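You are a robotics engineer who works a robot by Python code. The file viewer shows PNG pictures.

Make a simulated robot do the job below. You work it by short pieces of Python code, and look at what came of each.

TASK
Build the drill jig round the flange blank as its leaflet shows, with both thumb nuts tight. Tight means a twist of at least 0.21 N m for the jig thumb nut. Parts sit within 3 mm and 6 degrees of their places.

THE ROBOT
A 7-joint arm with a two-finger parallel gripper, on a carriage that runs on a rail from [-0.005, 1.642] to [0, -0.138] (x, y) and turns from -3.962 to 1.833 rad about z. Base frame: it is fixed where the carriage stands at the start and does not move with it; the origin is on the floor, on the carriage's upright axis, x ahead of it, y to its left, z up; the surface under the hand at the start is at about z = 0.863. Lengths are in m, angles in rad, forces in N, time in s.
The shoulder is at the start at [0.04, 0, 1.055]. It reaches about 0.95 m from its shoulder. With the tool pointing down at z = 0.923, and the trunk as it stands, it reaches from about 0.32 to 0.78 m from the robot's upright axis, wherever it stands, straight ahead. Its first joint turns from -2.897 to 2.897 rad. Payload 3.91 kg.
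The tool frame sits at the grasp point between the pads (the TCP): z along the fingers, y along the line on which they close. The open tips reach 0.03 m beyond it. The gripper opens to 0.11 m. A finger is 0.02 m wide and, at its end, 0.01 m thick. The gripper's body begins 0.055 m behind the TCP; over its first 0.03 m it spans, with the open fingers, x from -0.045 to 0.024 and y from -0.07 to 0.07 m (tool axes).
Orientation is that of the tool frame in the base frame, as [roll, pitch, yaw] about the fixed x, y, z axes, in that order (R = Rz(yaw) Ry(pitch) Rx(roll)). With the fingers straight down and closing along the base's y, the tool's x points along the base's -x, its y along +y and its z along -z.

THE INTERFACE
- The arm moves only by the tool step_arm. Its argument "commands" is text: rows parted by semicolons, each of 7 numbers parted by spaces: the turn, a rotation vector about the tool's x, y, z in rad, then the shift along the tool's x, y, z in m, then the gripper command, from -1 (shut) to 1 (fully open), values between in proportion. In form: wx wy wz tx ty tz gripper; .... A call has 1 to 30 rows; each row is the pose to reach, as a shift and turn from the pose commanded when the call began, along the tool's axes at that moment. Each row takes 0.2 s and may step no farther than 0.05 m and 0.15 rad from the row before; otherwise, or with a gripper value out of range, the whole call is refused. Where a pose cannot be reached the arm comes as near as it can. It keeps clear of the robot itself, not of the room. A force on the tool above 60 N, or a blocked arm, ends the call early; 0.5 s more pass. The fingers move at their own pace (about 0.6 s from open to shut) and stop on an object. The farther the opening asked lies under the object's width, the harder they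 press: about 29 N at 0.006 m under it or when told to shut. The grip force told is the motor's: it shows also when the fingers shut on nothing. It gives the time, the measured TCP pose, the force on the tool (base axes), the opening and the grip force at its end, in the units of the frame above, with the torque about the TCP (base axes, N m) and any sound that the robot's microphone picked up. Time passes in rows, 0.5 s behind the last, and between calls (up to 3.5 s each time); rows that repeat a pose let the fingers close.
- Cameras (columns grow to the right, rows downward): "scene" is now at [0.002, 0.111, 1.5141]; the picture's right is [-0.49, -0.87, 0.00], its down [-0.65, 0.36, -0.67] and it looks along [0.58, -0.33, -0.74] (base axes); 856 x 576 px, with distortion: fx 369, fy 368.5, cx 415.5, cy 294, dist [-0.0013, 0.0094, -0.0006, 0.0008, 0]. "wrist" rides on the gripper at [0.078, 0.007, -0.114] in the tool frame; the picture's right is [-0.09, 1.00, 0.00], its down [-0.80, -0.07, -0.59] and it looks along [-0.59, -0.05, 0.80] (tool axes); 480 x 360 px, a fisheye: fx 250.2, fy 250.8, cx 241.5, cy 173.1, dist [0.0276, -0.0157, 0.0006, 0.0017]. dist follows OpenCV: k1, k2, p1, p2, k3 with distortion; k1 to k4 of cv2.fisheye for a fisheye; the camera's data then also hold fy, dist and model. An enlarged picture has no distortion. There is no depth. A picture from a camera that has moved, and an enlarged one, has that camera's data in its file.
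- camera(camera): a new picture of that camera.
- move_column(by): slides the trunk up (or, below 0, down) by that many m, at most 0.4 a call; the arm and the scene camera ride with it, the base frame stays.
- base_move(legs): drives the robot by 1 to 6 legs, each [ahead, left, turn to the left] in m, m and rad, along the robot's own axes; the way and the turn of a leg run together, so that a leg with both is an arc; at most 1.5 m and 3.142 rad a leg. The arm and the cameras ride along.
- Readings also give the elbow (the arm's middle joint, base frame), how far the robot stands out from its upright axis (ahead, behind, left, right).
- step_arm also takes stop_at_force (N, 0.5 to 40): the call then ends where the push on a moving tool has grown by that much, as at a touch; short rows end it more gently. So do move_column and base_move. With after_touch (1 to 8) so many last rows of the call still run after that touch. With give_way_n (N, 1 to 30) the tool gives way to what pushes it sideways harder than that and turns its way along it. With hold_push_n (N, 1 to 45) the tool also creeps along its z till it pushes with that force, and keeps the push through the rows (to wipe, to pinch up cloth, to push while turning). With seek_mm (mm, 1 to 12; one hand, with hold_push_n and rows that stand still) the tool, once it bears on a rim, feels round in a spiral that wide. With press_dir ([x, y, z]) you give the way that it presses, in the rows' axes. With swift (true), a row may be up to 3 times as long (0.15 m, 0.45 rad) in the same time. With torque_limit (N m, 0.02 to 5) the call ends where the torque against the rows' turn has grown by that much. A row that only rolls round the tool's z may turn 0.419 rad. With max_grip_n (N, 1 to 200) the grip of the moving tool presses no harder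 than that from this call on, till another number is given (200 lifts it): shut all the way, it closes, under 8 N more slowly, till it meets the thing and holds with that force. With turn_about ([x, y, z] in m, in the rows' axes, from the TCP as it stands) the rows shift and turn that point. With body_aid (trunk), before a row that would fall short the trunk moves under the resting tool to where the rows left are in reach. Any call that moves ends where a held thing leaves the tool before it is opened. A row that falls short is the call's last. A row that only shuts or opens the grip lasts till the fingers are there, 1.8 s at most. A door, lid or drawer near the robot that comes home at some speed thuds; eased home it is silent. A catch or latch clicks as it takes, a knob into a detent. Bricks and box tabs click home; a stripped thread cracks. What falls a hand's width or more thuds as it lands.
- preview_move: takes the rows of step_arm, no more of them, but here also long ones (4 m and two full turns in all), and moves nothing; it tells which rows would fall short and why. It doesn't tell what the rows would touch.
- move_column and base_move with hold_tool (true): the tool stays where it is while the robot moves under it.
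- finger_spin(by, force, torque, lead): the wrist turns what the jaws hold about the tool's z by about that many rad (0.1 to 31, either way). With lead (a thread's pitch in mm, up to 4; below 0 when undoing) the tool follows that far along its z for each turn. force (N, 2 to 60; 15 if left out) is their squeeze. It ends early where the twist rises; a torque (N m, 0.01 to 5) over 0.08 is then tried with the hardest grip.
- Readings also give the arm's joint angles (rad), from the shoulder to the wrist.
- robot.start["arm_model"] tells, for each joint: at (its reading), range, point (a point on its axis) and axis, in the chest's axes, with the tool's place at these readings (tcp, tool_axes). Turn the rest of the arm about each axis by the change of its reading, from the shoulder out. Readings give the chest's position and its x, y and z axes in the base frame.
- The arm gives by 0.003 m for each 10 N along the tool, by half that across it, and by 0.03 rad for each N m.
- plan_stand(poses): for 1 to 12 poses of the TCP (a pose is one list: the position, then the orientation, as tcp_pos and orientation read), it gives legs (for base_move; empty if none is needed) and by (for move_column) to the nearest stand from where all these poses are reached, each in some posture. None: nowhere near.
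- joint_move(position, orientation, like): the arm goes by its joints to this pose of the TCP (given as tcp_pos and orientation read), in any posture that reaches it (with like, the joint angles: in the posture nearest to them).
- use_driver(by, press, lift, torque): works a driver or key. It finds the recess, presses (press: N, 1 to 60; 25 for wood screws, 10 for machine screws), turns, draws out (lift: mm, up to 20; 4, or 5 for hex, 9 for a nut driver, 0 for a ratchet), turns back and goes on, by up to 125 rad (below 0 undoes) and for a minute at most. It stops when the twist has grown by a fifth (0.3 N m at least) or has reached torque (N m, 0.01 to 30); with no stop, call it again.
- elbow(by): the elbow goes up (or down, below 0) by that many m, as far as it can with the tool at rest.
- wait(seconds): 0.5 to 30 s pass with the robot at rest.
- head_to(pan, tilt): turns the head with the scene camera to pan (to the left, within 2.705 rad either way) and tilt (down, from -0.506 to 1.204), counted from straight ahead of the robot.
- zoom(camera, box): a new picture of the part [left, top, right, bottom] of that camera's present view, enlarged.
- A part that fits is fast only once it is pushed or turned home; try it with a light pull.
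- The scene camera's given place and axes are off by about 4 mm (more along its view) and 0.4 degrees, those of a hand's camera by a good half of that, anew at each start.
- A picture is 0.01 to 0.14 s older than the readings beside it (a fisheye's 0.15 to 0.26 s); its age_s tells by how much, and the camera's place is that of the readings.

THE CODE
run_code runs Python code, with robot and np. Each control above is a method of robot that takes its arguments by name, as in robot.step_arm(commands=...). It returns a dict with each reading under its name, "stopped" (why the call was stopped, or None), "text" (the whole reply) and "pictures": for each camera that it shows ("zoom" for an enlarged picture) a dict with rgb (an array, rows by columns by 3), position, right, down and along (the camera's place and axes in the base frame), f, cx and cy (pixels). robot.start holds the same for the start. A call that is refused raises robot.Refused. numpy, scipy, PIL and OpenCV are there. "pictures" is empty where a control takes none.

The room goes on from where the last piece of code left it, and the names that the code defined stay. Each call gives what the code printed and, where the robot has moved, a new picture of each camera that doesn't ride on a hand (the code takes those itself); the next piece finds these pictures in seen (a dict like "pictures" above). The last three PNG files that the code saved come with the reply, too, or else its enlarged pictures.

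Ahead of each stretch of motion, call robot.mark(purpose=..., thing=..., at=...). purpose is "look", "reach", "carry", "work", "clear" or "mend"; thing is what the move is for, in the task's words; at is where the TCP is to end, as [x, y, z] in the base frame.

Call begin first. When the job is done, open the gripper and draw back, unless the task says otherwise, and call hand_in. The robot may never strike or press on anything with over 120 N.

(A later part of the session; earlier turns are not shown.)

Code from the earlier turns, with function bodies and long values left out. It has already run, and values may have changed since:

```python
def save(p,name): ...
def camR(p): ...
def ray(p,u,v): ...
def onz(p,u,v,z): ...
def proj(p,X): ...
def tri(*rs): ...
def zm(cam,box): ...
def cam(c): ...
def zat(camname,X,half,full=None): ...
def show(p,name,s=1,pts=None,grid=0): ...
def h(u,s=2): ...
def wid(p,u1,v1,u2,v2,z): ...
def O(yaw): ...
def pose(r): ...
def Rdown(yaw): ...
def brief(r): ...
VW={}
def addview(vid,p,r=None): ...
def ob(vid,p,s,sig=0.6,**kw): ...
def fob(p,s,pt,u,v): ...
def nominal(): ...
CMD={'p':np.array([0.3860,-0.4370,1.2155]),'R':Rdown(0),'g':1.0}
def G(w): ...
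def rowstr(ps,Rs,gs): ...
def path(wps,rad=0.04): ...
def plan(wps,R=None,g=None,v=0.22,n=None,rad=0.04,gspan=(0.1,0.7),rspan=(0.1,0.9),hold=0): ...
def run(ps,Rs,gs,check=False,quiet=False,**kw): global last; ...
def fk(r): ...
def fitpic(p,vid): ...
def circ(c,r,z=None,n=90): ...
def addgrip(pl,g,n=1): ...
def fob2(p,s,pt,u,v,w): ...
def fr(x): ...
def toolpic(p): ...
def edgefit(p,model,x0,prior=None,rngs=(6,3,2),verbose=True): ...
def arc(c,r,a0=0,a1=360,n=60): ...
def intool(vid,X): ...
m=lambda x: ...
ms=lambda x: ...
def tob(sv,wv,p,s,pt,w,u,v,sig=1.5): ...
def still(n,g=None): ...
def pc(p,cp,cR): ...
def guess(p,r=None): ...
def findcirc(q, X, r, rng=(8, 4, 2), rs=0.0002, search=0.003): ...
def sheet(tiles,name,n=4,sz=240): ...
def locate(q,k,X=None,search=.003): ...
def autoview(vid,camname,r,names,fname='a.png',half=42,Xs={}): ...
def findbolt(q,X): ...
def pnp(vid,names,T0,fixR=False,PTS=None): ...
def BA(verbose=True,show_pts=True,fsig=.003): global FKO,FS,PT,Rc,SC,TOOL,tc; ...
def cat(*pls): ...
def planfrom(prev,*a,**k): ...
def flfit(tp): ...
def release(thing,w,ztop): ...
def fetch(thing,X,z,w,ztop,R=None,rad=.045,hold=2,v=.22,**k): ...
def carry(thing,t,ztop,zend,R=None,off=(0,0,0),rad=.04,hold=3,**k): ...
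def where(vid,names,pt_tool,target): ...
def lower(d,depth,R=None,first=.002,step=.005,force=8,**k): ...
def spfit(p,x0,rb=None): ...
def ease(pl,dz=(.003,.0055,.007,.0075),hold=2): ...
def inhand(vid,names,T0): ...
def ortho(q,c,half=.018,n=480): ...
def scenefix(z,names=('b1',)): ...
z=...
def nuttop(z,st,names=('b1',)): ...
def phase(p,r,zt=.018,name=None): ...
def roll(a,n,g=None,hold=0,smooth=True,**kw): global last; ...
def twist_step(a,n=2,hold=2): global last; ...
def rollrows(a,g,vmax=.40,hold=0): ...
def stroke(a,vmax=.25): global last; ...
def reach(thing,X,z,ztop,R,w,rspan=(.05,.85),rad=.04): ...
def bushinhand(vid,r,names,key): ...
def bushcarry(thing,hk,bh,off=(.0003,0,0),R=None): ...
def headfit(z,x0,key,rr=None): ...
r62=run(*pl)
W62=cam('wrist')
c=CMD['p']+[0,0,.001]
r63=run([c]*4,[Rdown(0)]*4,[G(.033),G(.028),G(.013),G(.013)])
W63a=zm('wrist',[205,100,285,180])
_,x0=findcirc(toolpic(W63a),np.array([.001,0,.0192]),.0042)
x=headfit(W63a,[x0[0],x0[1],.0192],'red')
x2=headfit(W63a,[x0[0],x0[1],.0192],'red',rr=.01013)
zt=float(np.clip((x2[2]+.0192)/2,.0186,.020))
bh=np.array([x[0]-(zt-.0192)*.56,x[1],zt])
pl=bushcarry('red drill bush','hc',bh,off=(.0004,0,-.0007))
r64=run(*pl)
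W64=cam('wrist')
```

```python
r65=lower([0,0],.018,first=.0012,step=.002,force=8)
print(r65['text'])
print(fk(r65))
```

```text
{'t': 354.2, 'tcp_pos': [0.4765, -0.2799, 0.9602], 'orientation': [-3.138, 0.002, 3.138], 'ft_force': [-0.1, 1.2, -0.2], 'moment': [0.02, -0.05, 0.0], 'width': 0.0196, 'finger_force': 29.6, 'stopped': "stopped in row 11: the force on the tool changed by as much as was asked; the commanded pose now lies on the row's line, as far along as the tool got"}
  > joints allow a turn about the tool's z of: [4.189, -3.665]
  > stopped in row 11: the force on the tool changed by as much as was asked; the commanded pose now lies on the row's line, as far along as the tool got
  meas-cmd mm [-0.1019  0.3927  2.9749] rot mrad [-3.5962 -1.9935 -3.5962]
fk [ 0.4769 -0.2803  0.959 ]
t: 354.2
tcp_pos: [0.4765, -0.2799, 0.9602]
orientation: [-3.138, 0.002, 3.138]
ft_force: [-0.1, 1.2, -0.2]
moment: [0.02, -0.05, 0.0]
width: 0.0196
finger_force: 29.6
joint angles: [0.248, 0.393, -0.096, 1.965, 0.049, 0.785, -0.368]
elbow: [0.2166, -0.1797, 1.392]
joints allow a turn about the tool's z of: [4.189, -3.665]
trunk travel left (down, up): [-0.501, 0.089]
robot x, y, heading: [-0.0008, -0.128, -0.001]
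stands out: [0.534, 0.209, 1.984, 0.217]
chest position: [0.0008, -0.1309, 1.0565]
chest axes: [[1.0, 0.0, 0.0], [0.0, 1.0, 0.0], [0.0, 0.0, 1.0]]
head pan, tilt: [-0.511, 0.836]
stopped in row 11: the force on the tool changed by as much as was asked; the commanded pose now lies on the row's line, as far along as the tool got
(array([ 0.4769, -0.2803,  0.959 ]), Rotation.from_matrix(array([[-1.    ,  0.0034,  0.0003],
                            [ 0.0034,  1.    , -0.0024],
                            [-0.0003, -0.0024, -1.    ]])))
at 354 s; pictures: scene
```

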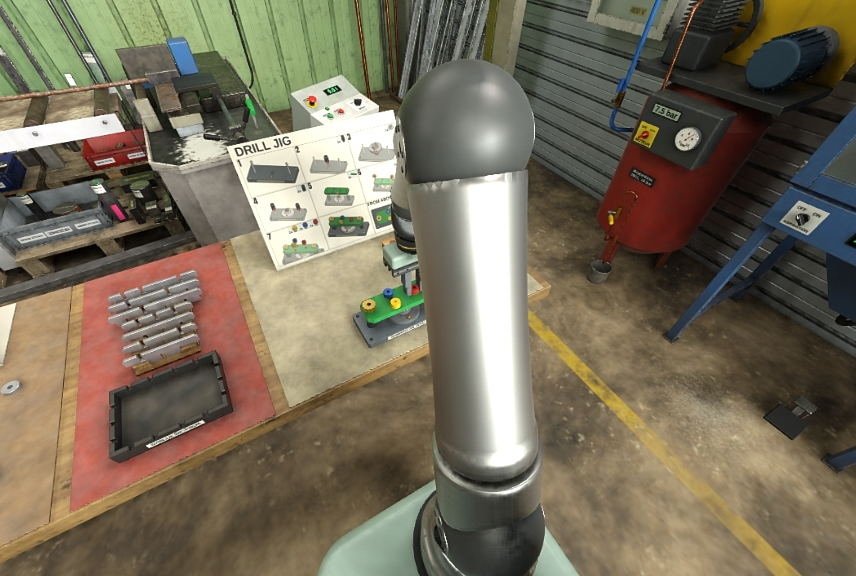

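```python
import inspect
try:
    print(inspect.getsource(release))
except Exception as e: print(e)
w=cam('wrist')
show(w,'w65',2)
z=zat('scene',PT['hc']+[0,0,.01],25)
show(z,'z65',1)
print(CMD)
```

```text
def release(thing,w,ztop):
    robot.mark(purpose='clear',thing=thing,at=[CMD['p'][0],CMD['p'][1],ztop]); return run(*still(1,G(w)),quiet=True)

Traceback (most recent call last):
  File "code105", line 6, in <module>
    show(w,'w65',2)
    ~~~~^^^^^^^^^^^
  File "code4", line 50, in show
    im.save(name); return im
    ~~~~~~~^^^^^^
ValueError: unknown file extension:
at 354 s; pictures: none, as the robot has not moved
```

```python
show(w,'w65.png',2)
z=zat('scene',PT['hc']+[0,0,.01],25)
show(z,'z65.png',1)
print(CMD)
```

```text
{'p': array([ 0.4766, -0.2803,  0.959 ]), 'R': Rotation.from_matrix(array([[-1.,  0.,  0.],
                            [ 0.,  1.,  0.],
                            [ 0.,  0., -1.]])), 'g': np.float64(-0.7636363636363637)}
at 354 s; pictures: w65.png, z65.png
```

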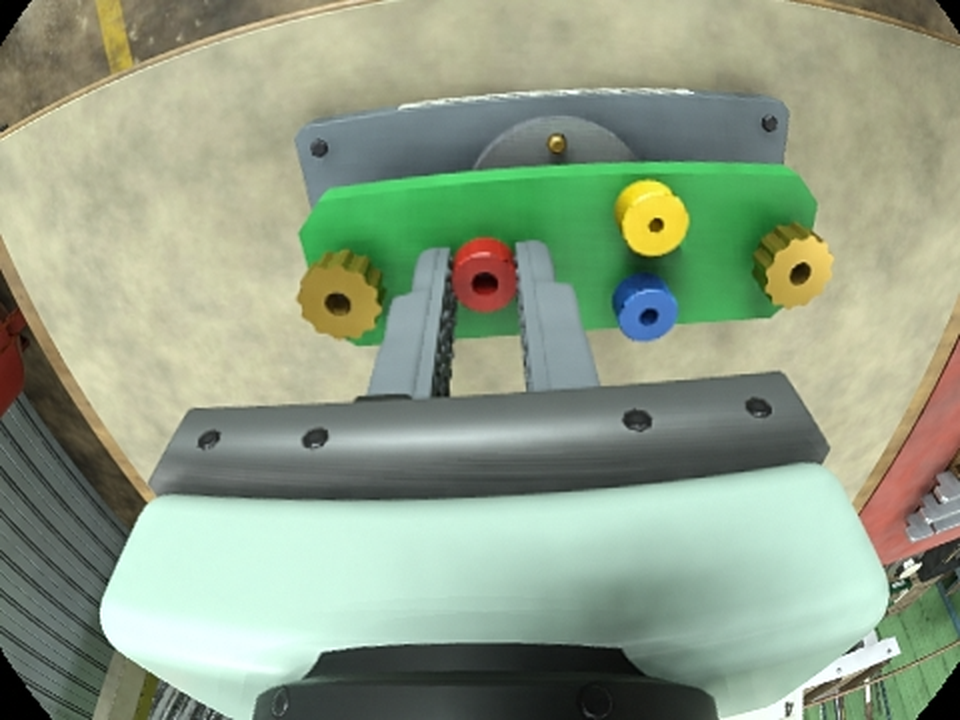

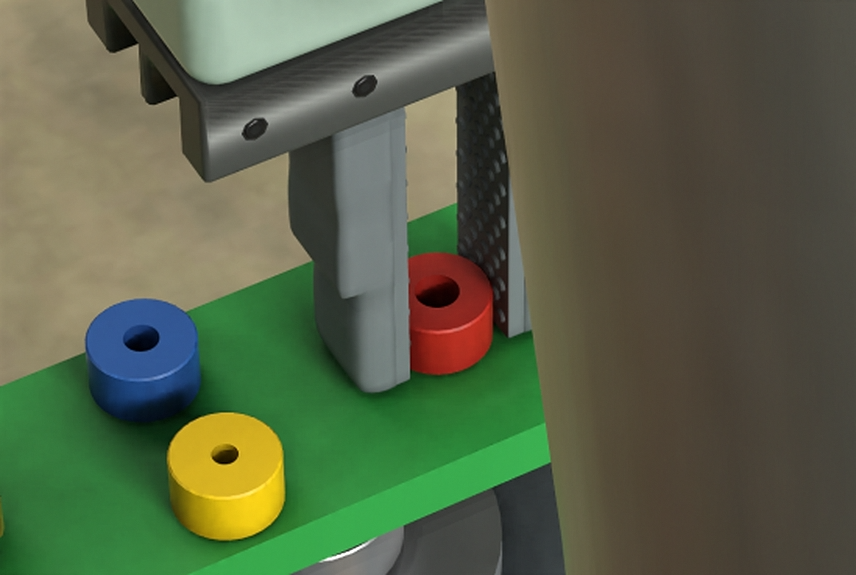

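```python
robot.mark(purpose='clear',thing='red drill bush',at=[0.45,-0.46,1.08])
r66=run(*still(1,G(.032)))
p0=CMD['p'].copy()
P=plan([p0+[0,0,.10],np.array([0.45,-0.46,1.08])],g=1.0,rad=.05,gspan=(0.42,0.85))
for p,g in zip(P[0],P[2]): print(np.round(p,4),round(float(g),2))
r67=run(*P)
```

```text
{'t': 354.8, 'tcp_pos': [0.4764, -0.2799, 0.9602], 'orientation': [-3.138, 0.002, 3.138], 'ft_force': [0.9, -0.2, 0.2], 'moment': [0.01, -0.02, -0.01], 'width': 0.0323, 'finger_force': 0.1, 'stopped': None}
  > mean force: [0.03, 0.0, 0.02]
  > joints allow a turn about the tool's z of: [4.189, -3.665]
  meas-cmd mm [-0.2019  0.3927  1.2354] rot mrad [-3.5962 -1.9935 -3.5962]
[ 0.4766 -0.2803  0.9664] -0.42
[ 0.4766 -0.2803  0.9867] -0.42
[ 0.4766 -0.2806  1.0165] -0.42
[ 0.4746 -0.294   1.0493] -0.42
[ 0.4694 -0.3291  1.0647] -0.15
[ 0.4636 -0.3678  1.0692] 0.18
[ 0.4584 -0.4034  1.0734] 0.51
[ 0.454  -0.4328  1.0768] 0.84
[ 0.4511 -0.4527  1.0791] 1.0
[ 0.45 -0.46  1.08] 1.0
{'t': 357.2, 'tcp_pos': [0.451, -0.4617, 1.0794], 'orientation': [3.14, 0.005, -3.141], 'ft_force': [-0.5, 0.2, 0.4], 'moment': [0.02, -0.04, 0.01], 'width': 0.1099, 'finger_force': 0.1, 'stopped': None}
  > joints allow a turn about the tool's z of: [4.538, -2.443]
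  meas-cmd mm [ 1.  -1.7 -0.6] rot mrad [ 1.5941 -4.9995  0.5966]
at 357 s; pictures: scene
```

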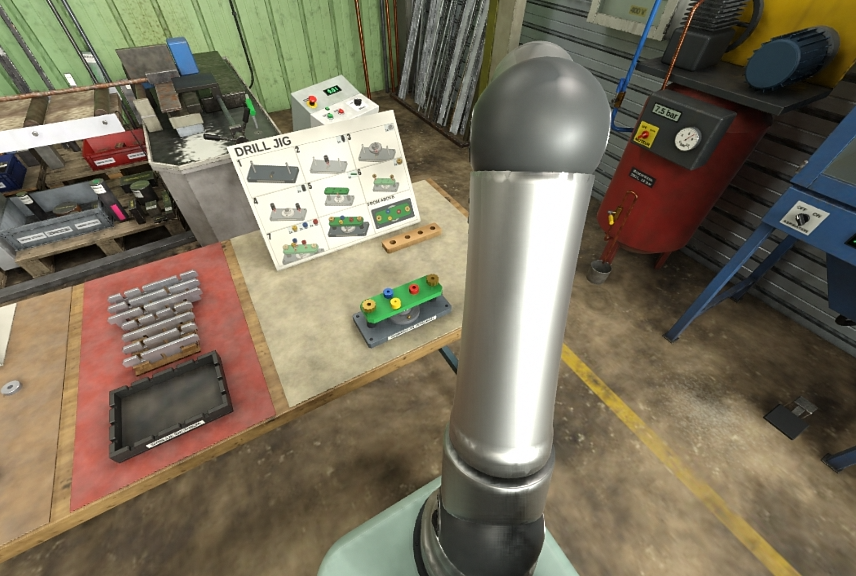

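```python
z1=zm('scene',[345,262,465,352]); show(z1,'fin_jig.png',1)
z2=zm('scene',[270,180,430,275]); show(z2,'fin_leaf.png',1)
z3=zm('scene',[225,105,425,275]); show(z3,'fin_leaf_all.png',1)
```

```text
at 357 s; pictures: fin_jig.png, fin_leaf.png, fin_leaf_all.png
```

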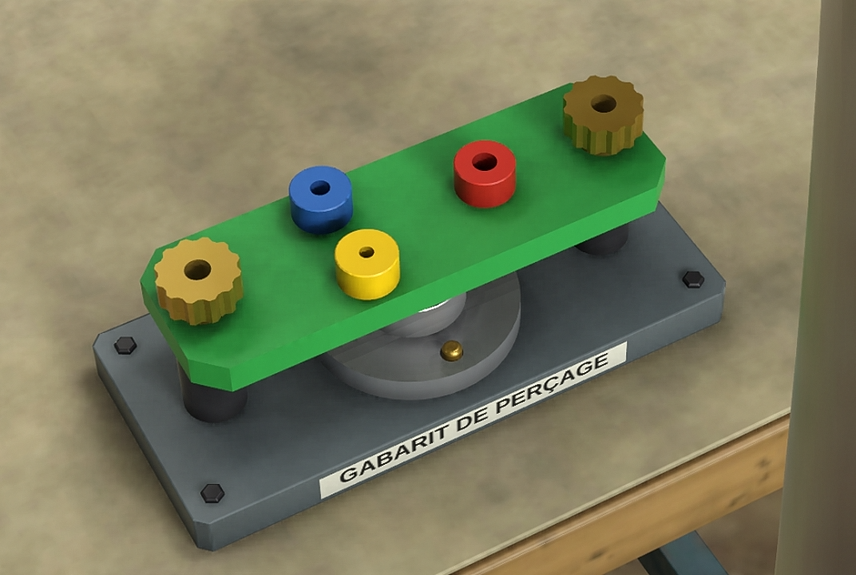

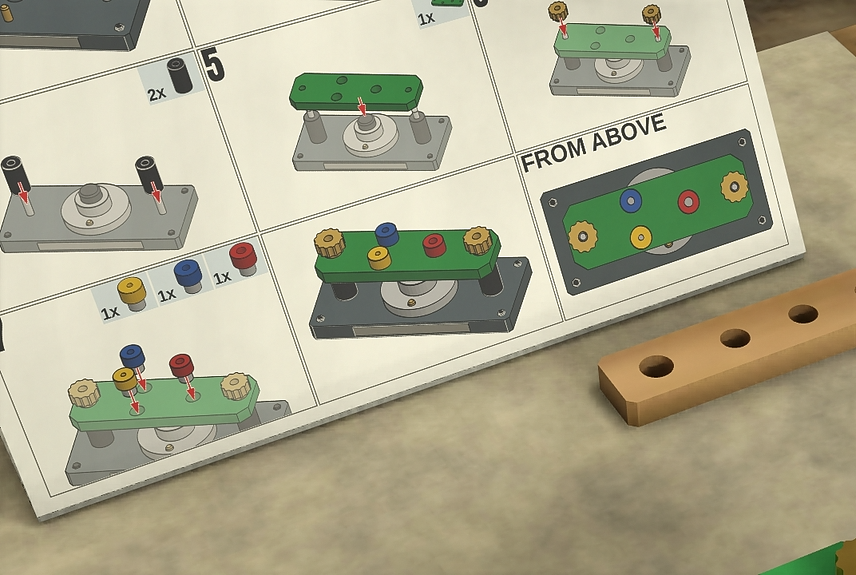

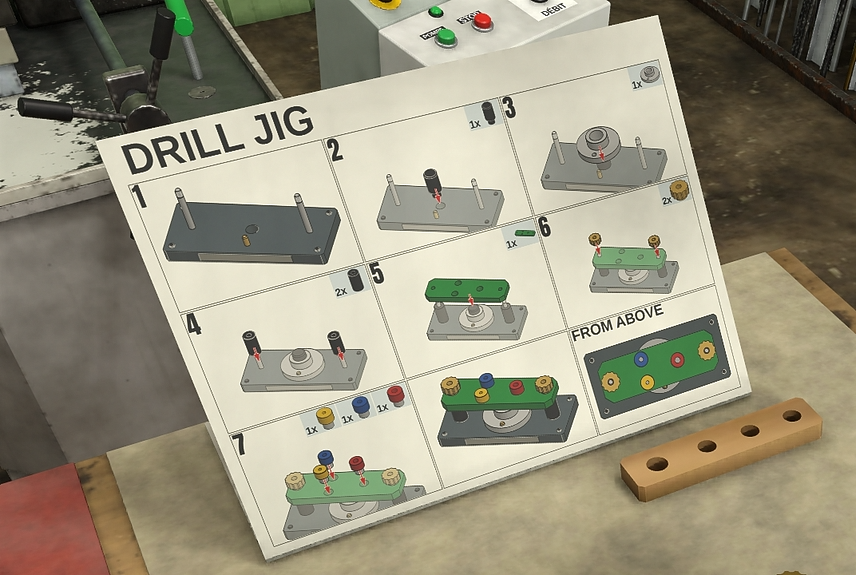

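```python
print({k:np.round(v,4) for k,v in PT.items() if k in('nL','nR','ha','hb','hc','studL','studR')})
za=zat('scene',PT['nL']+[0,0,-.012],22); show(za,'fin_nL.png',1)
zb=zat('scene',PT['nR']+[0,0,-.012],22); show(zb,'fin_nR.png',1)
w=cam('wrist'); show(w,'fin_w.png',2)
```

```text
{'studL': array([ 0.4758, -0.1751,  0.9372]), 'studR': array([ 0.4762, -0.3271,  0.9372]), 'ha': array([ 0.4596, -0.2275,  0.928 ]), 'hb': array([ 0.4927, -0.2275,  0.928 ]), 'hc': array([ 0.4762, -0.2804,  0.928 ]), 'nL': array([ 0.4758, -0.1751,  0.945 ]), 'nR': array([ 0.4762, -0.3271,  0.945 ])}
at 357 s; pictures: fin_nL.png, fin_nR.png, fin_w.png
```

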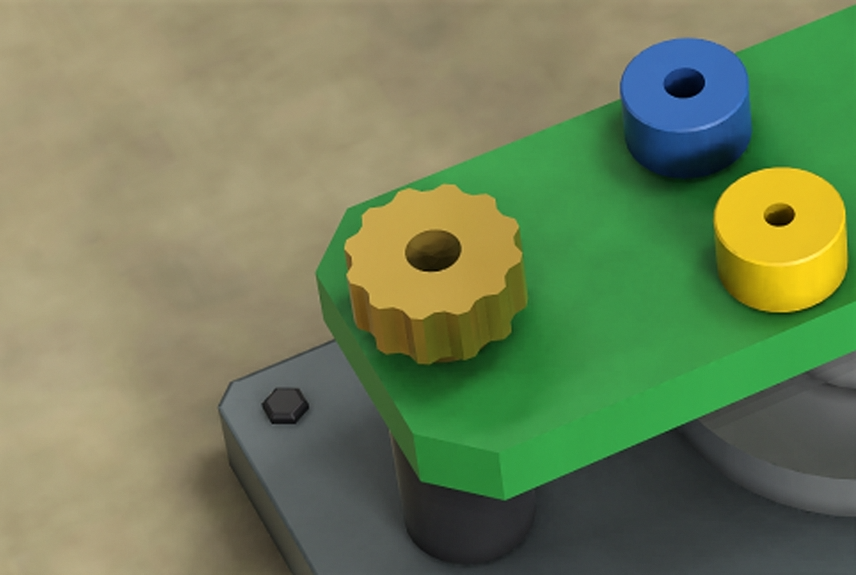

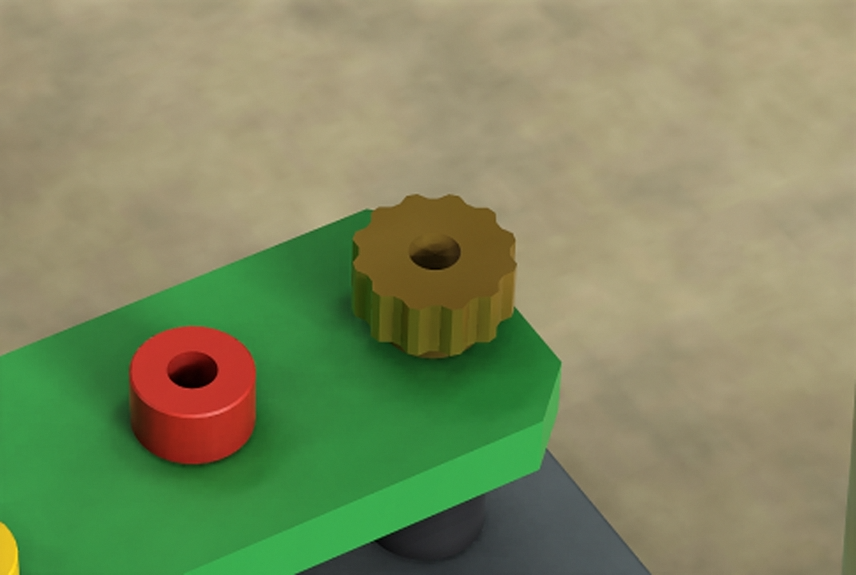

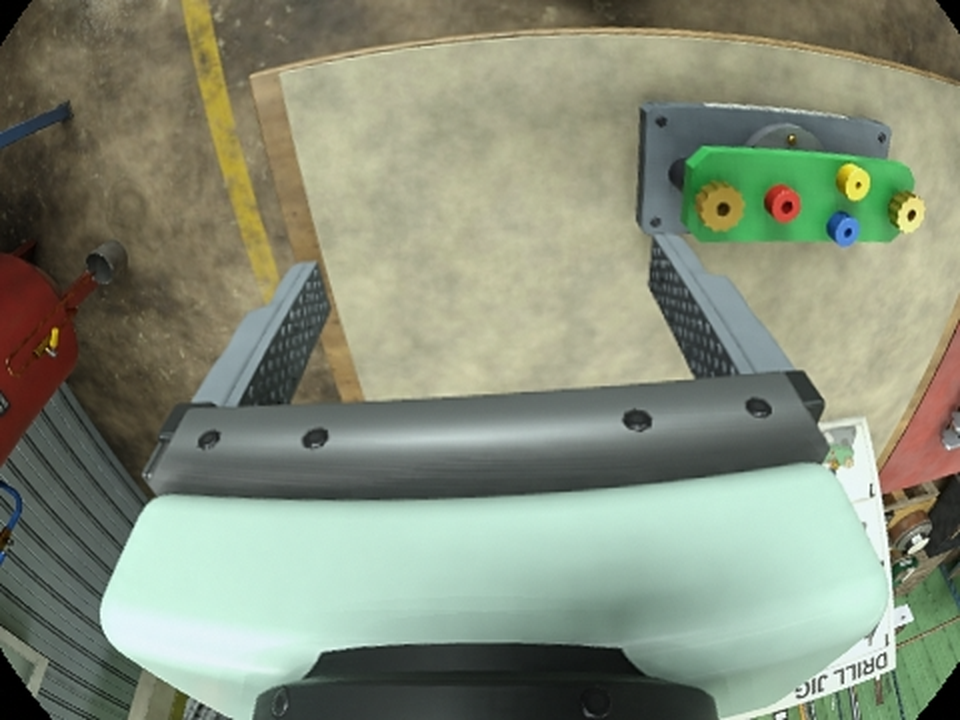

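Request:
hand_in()

```text
Handed in.
```

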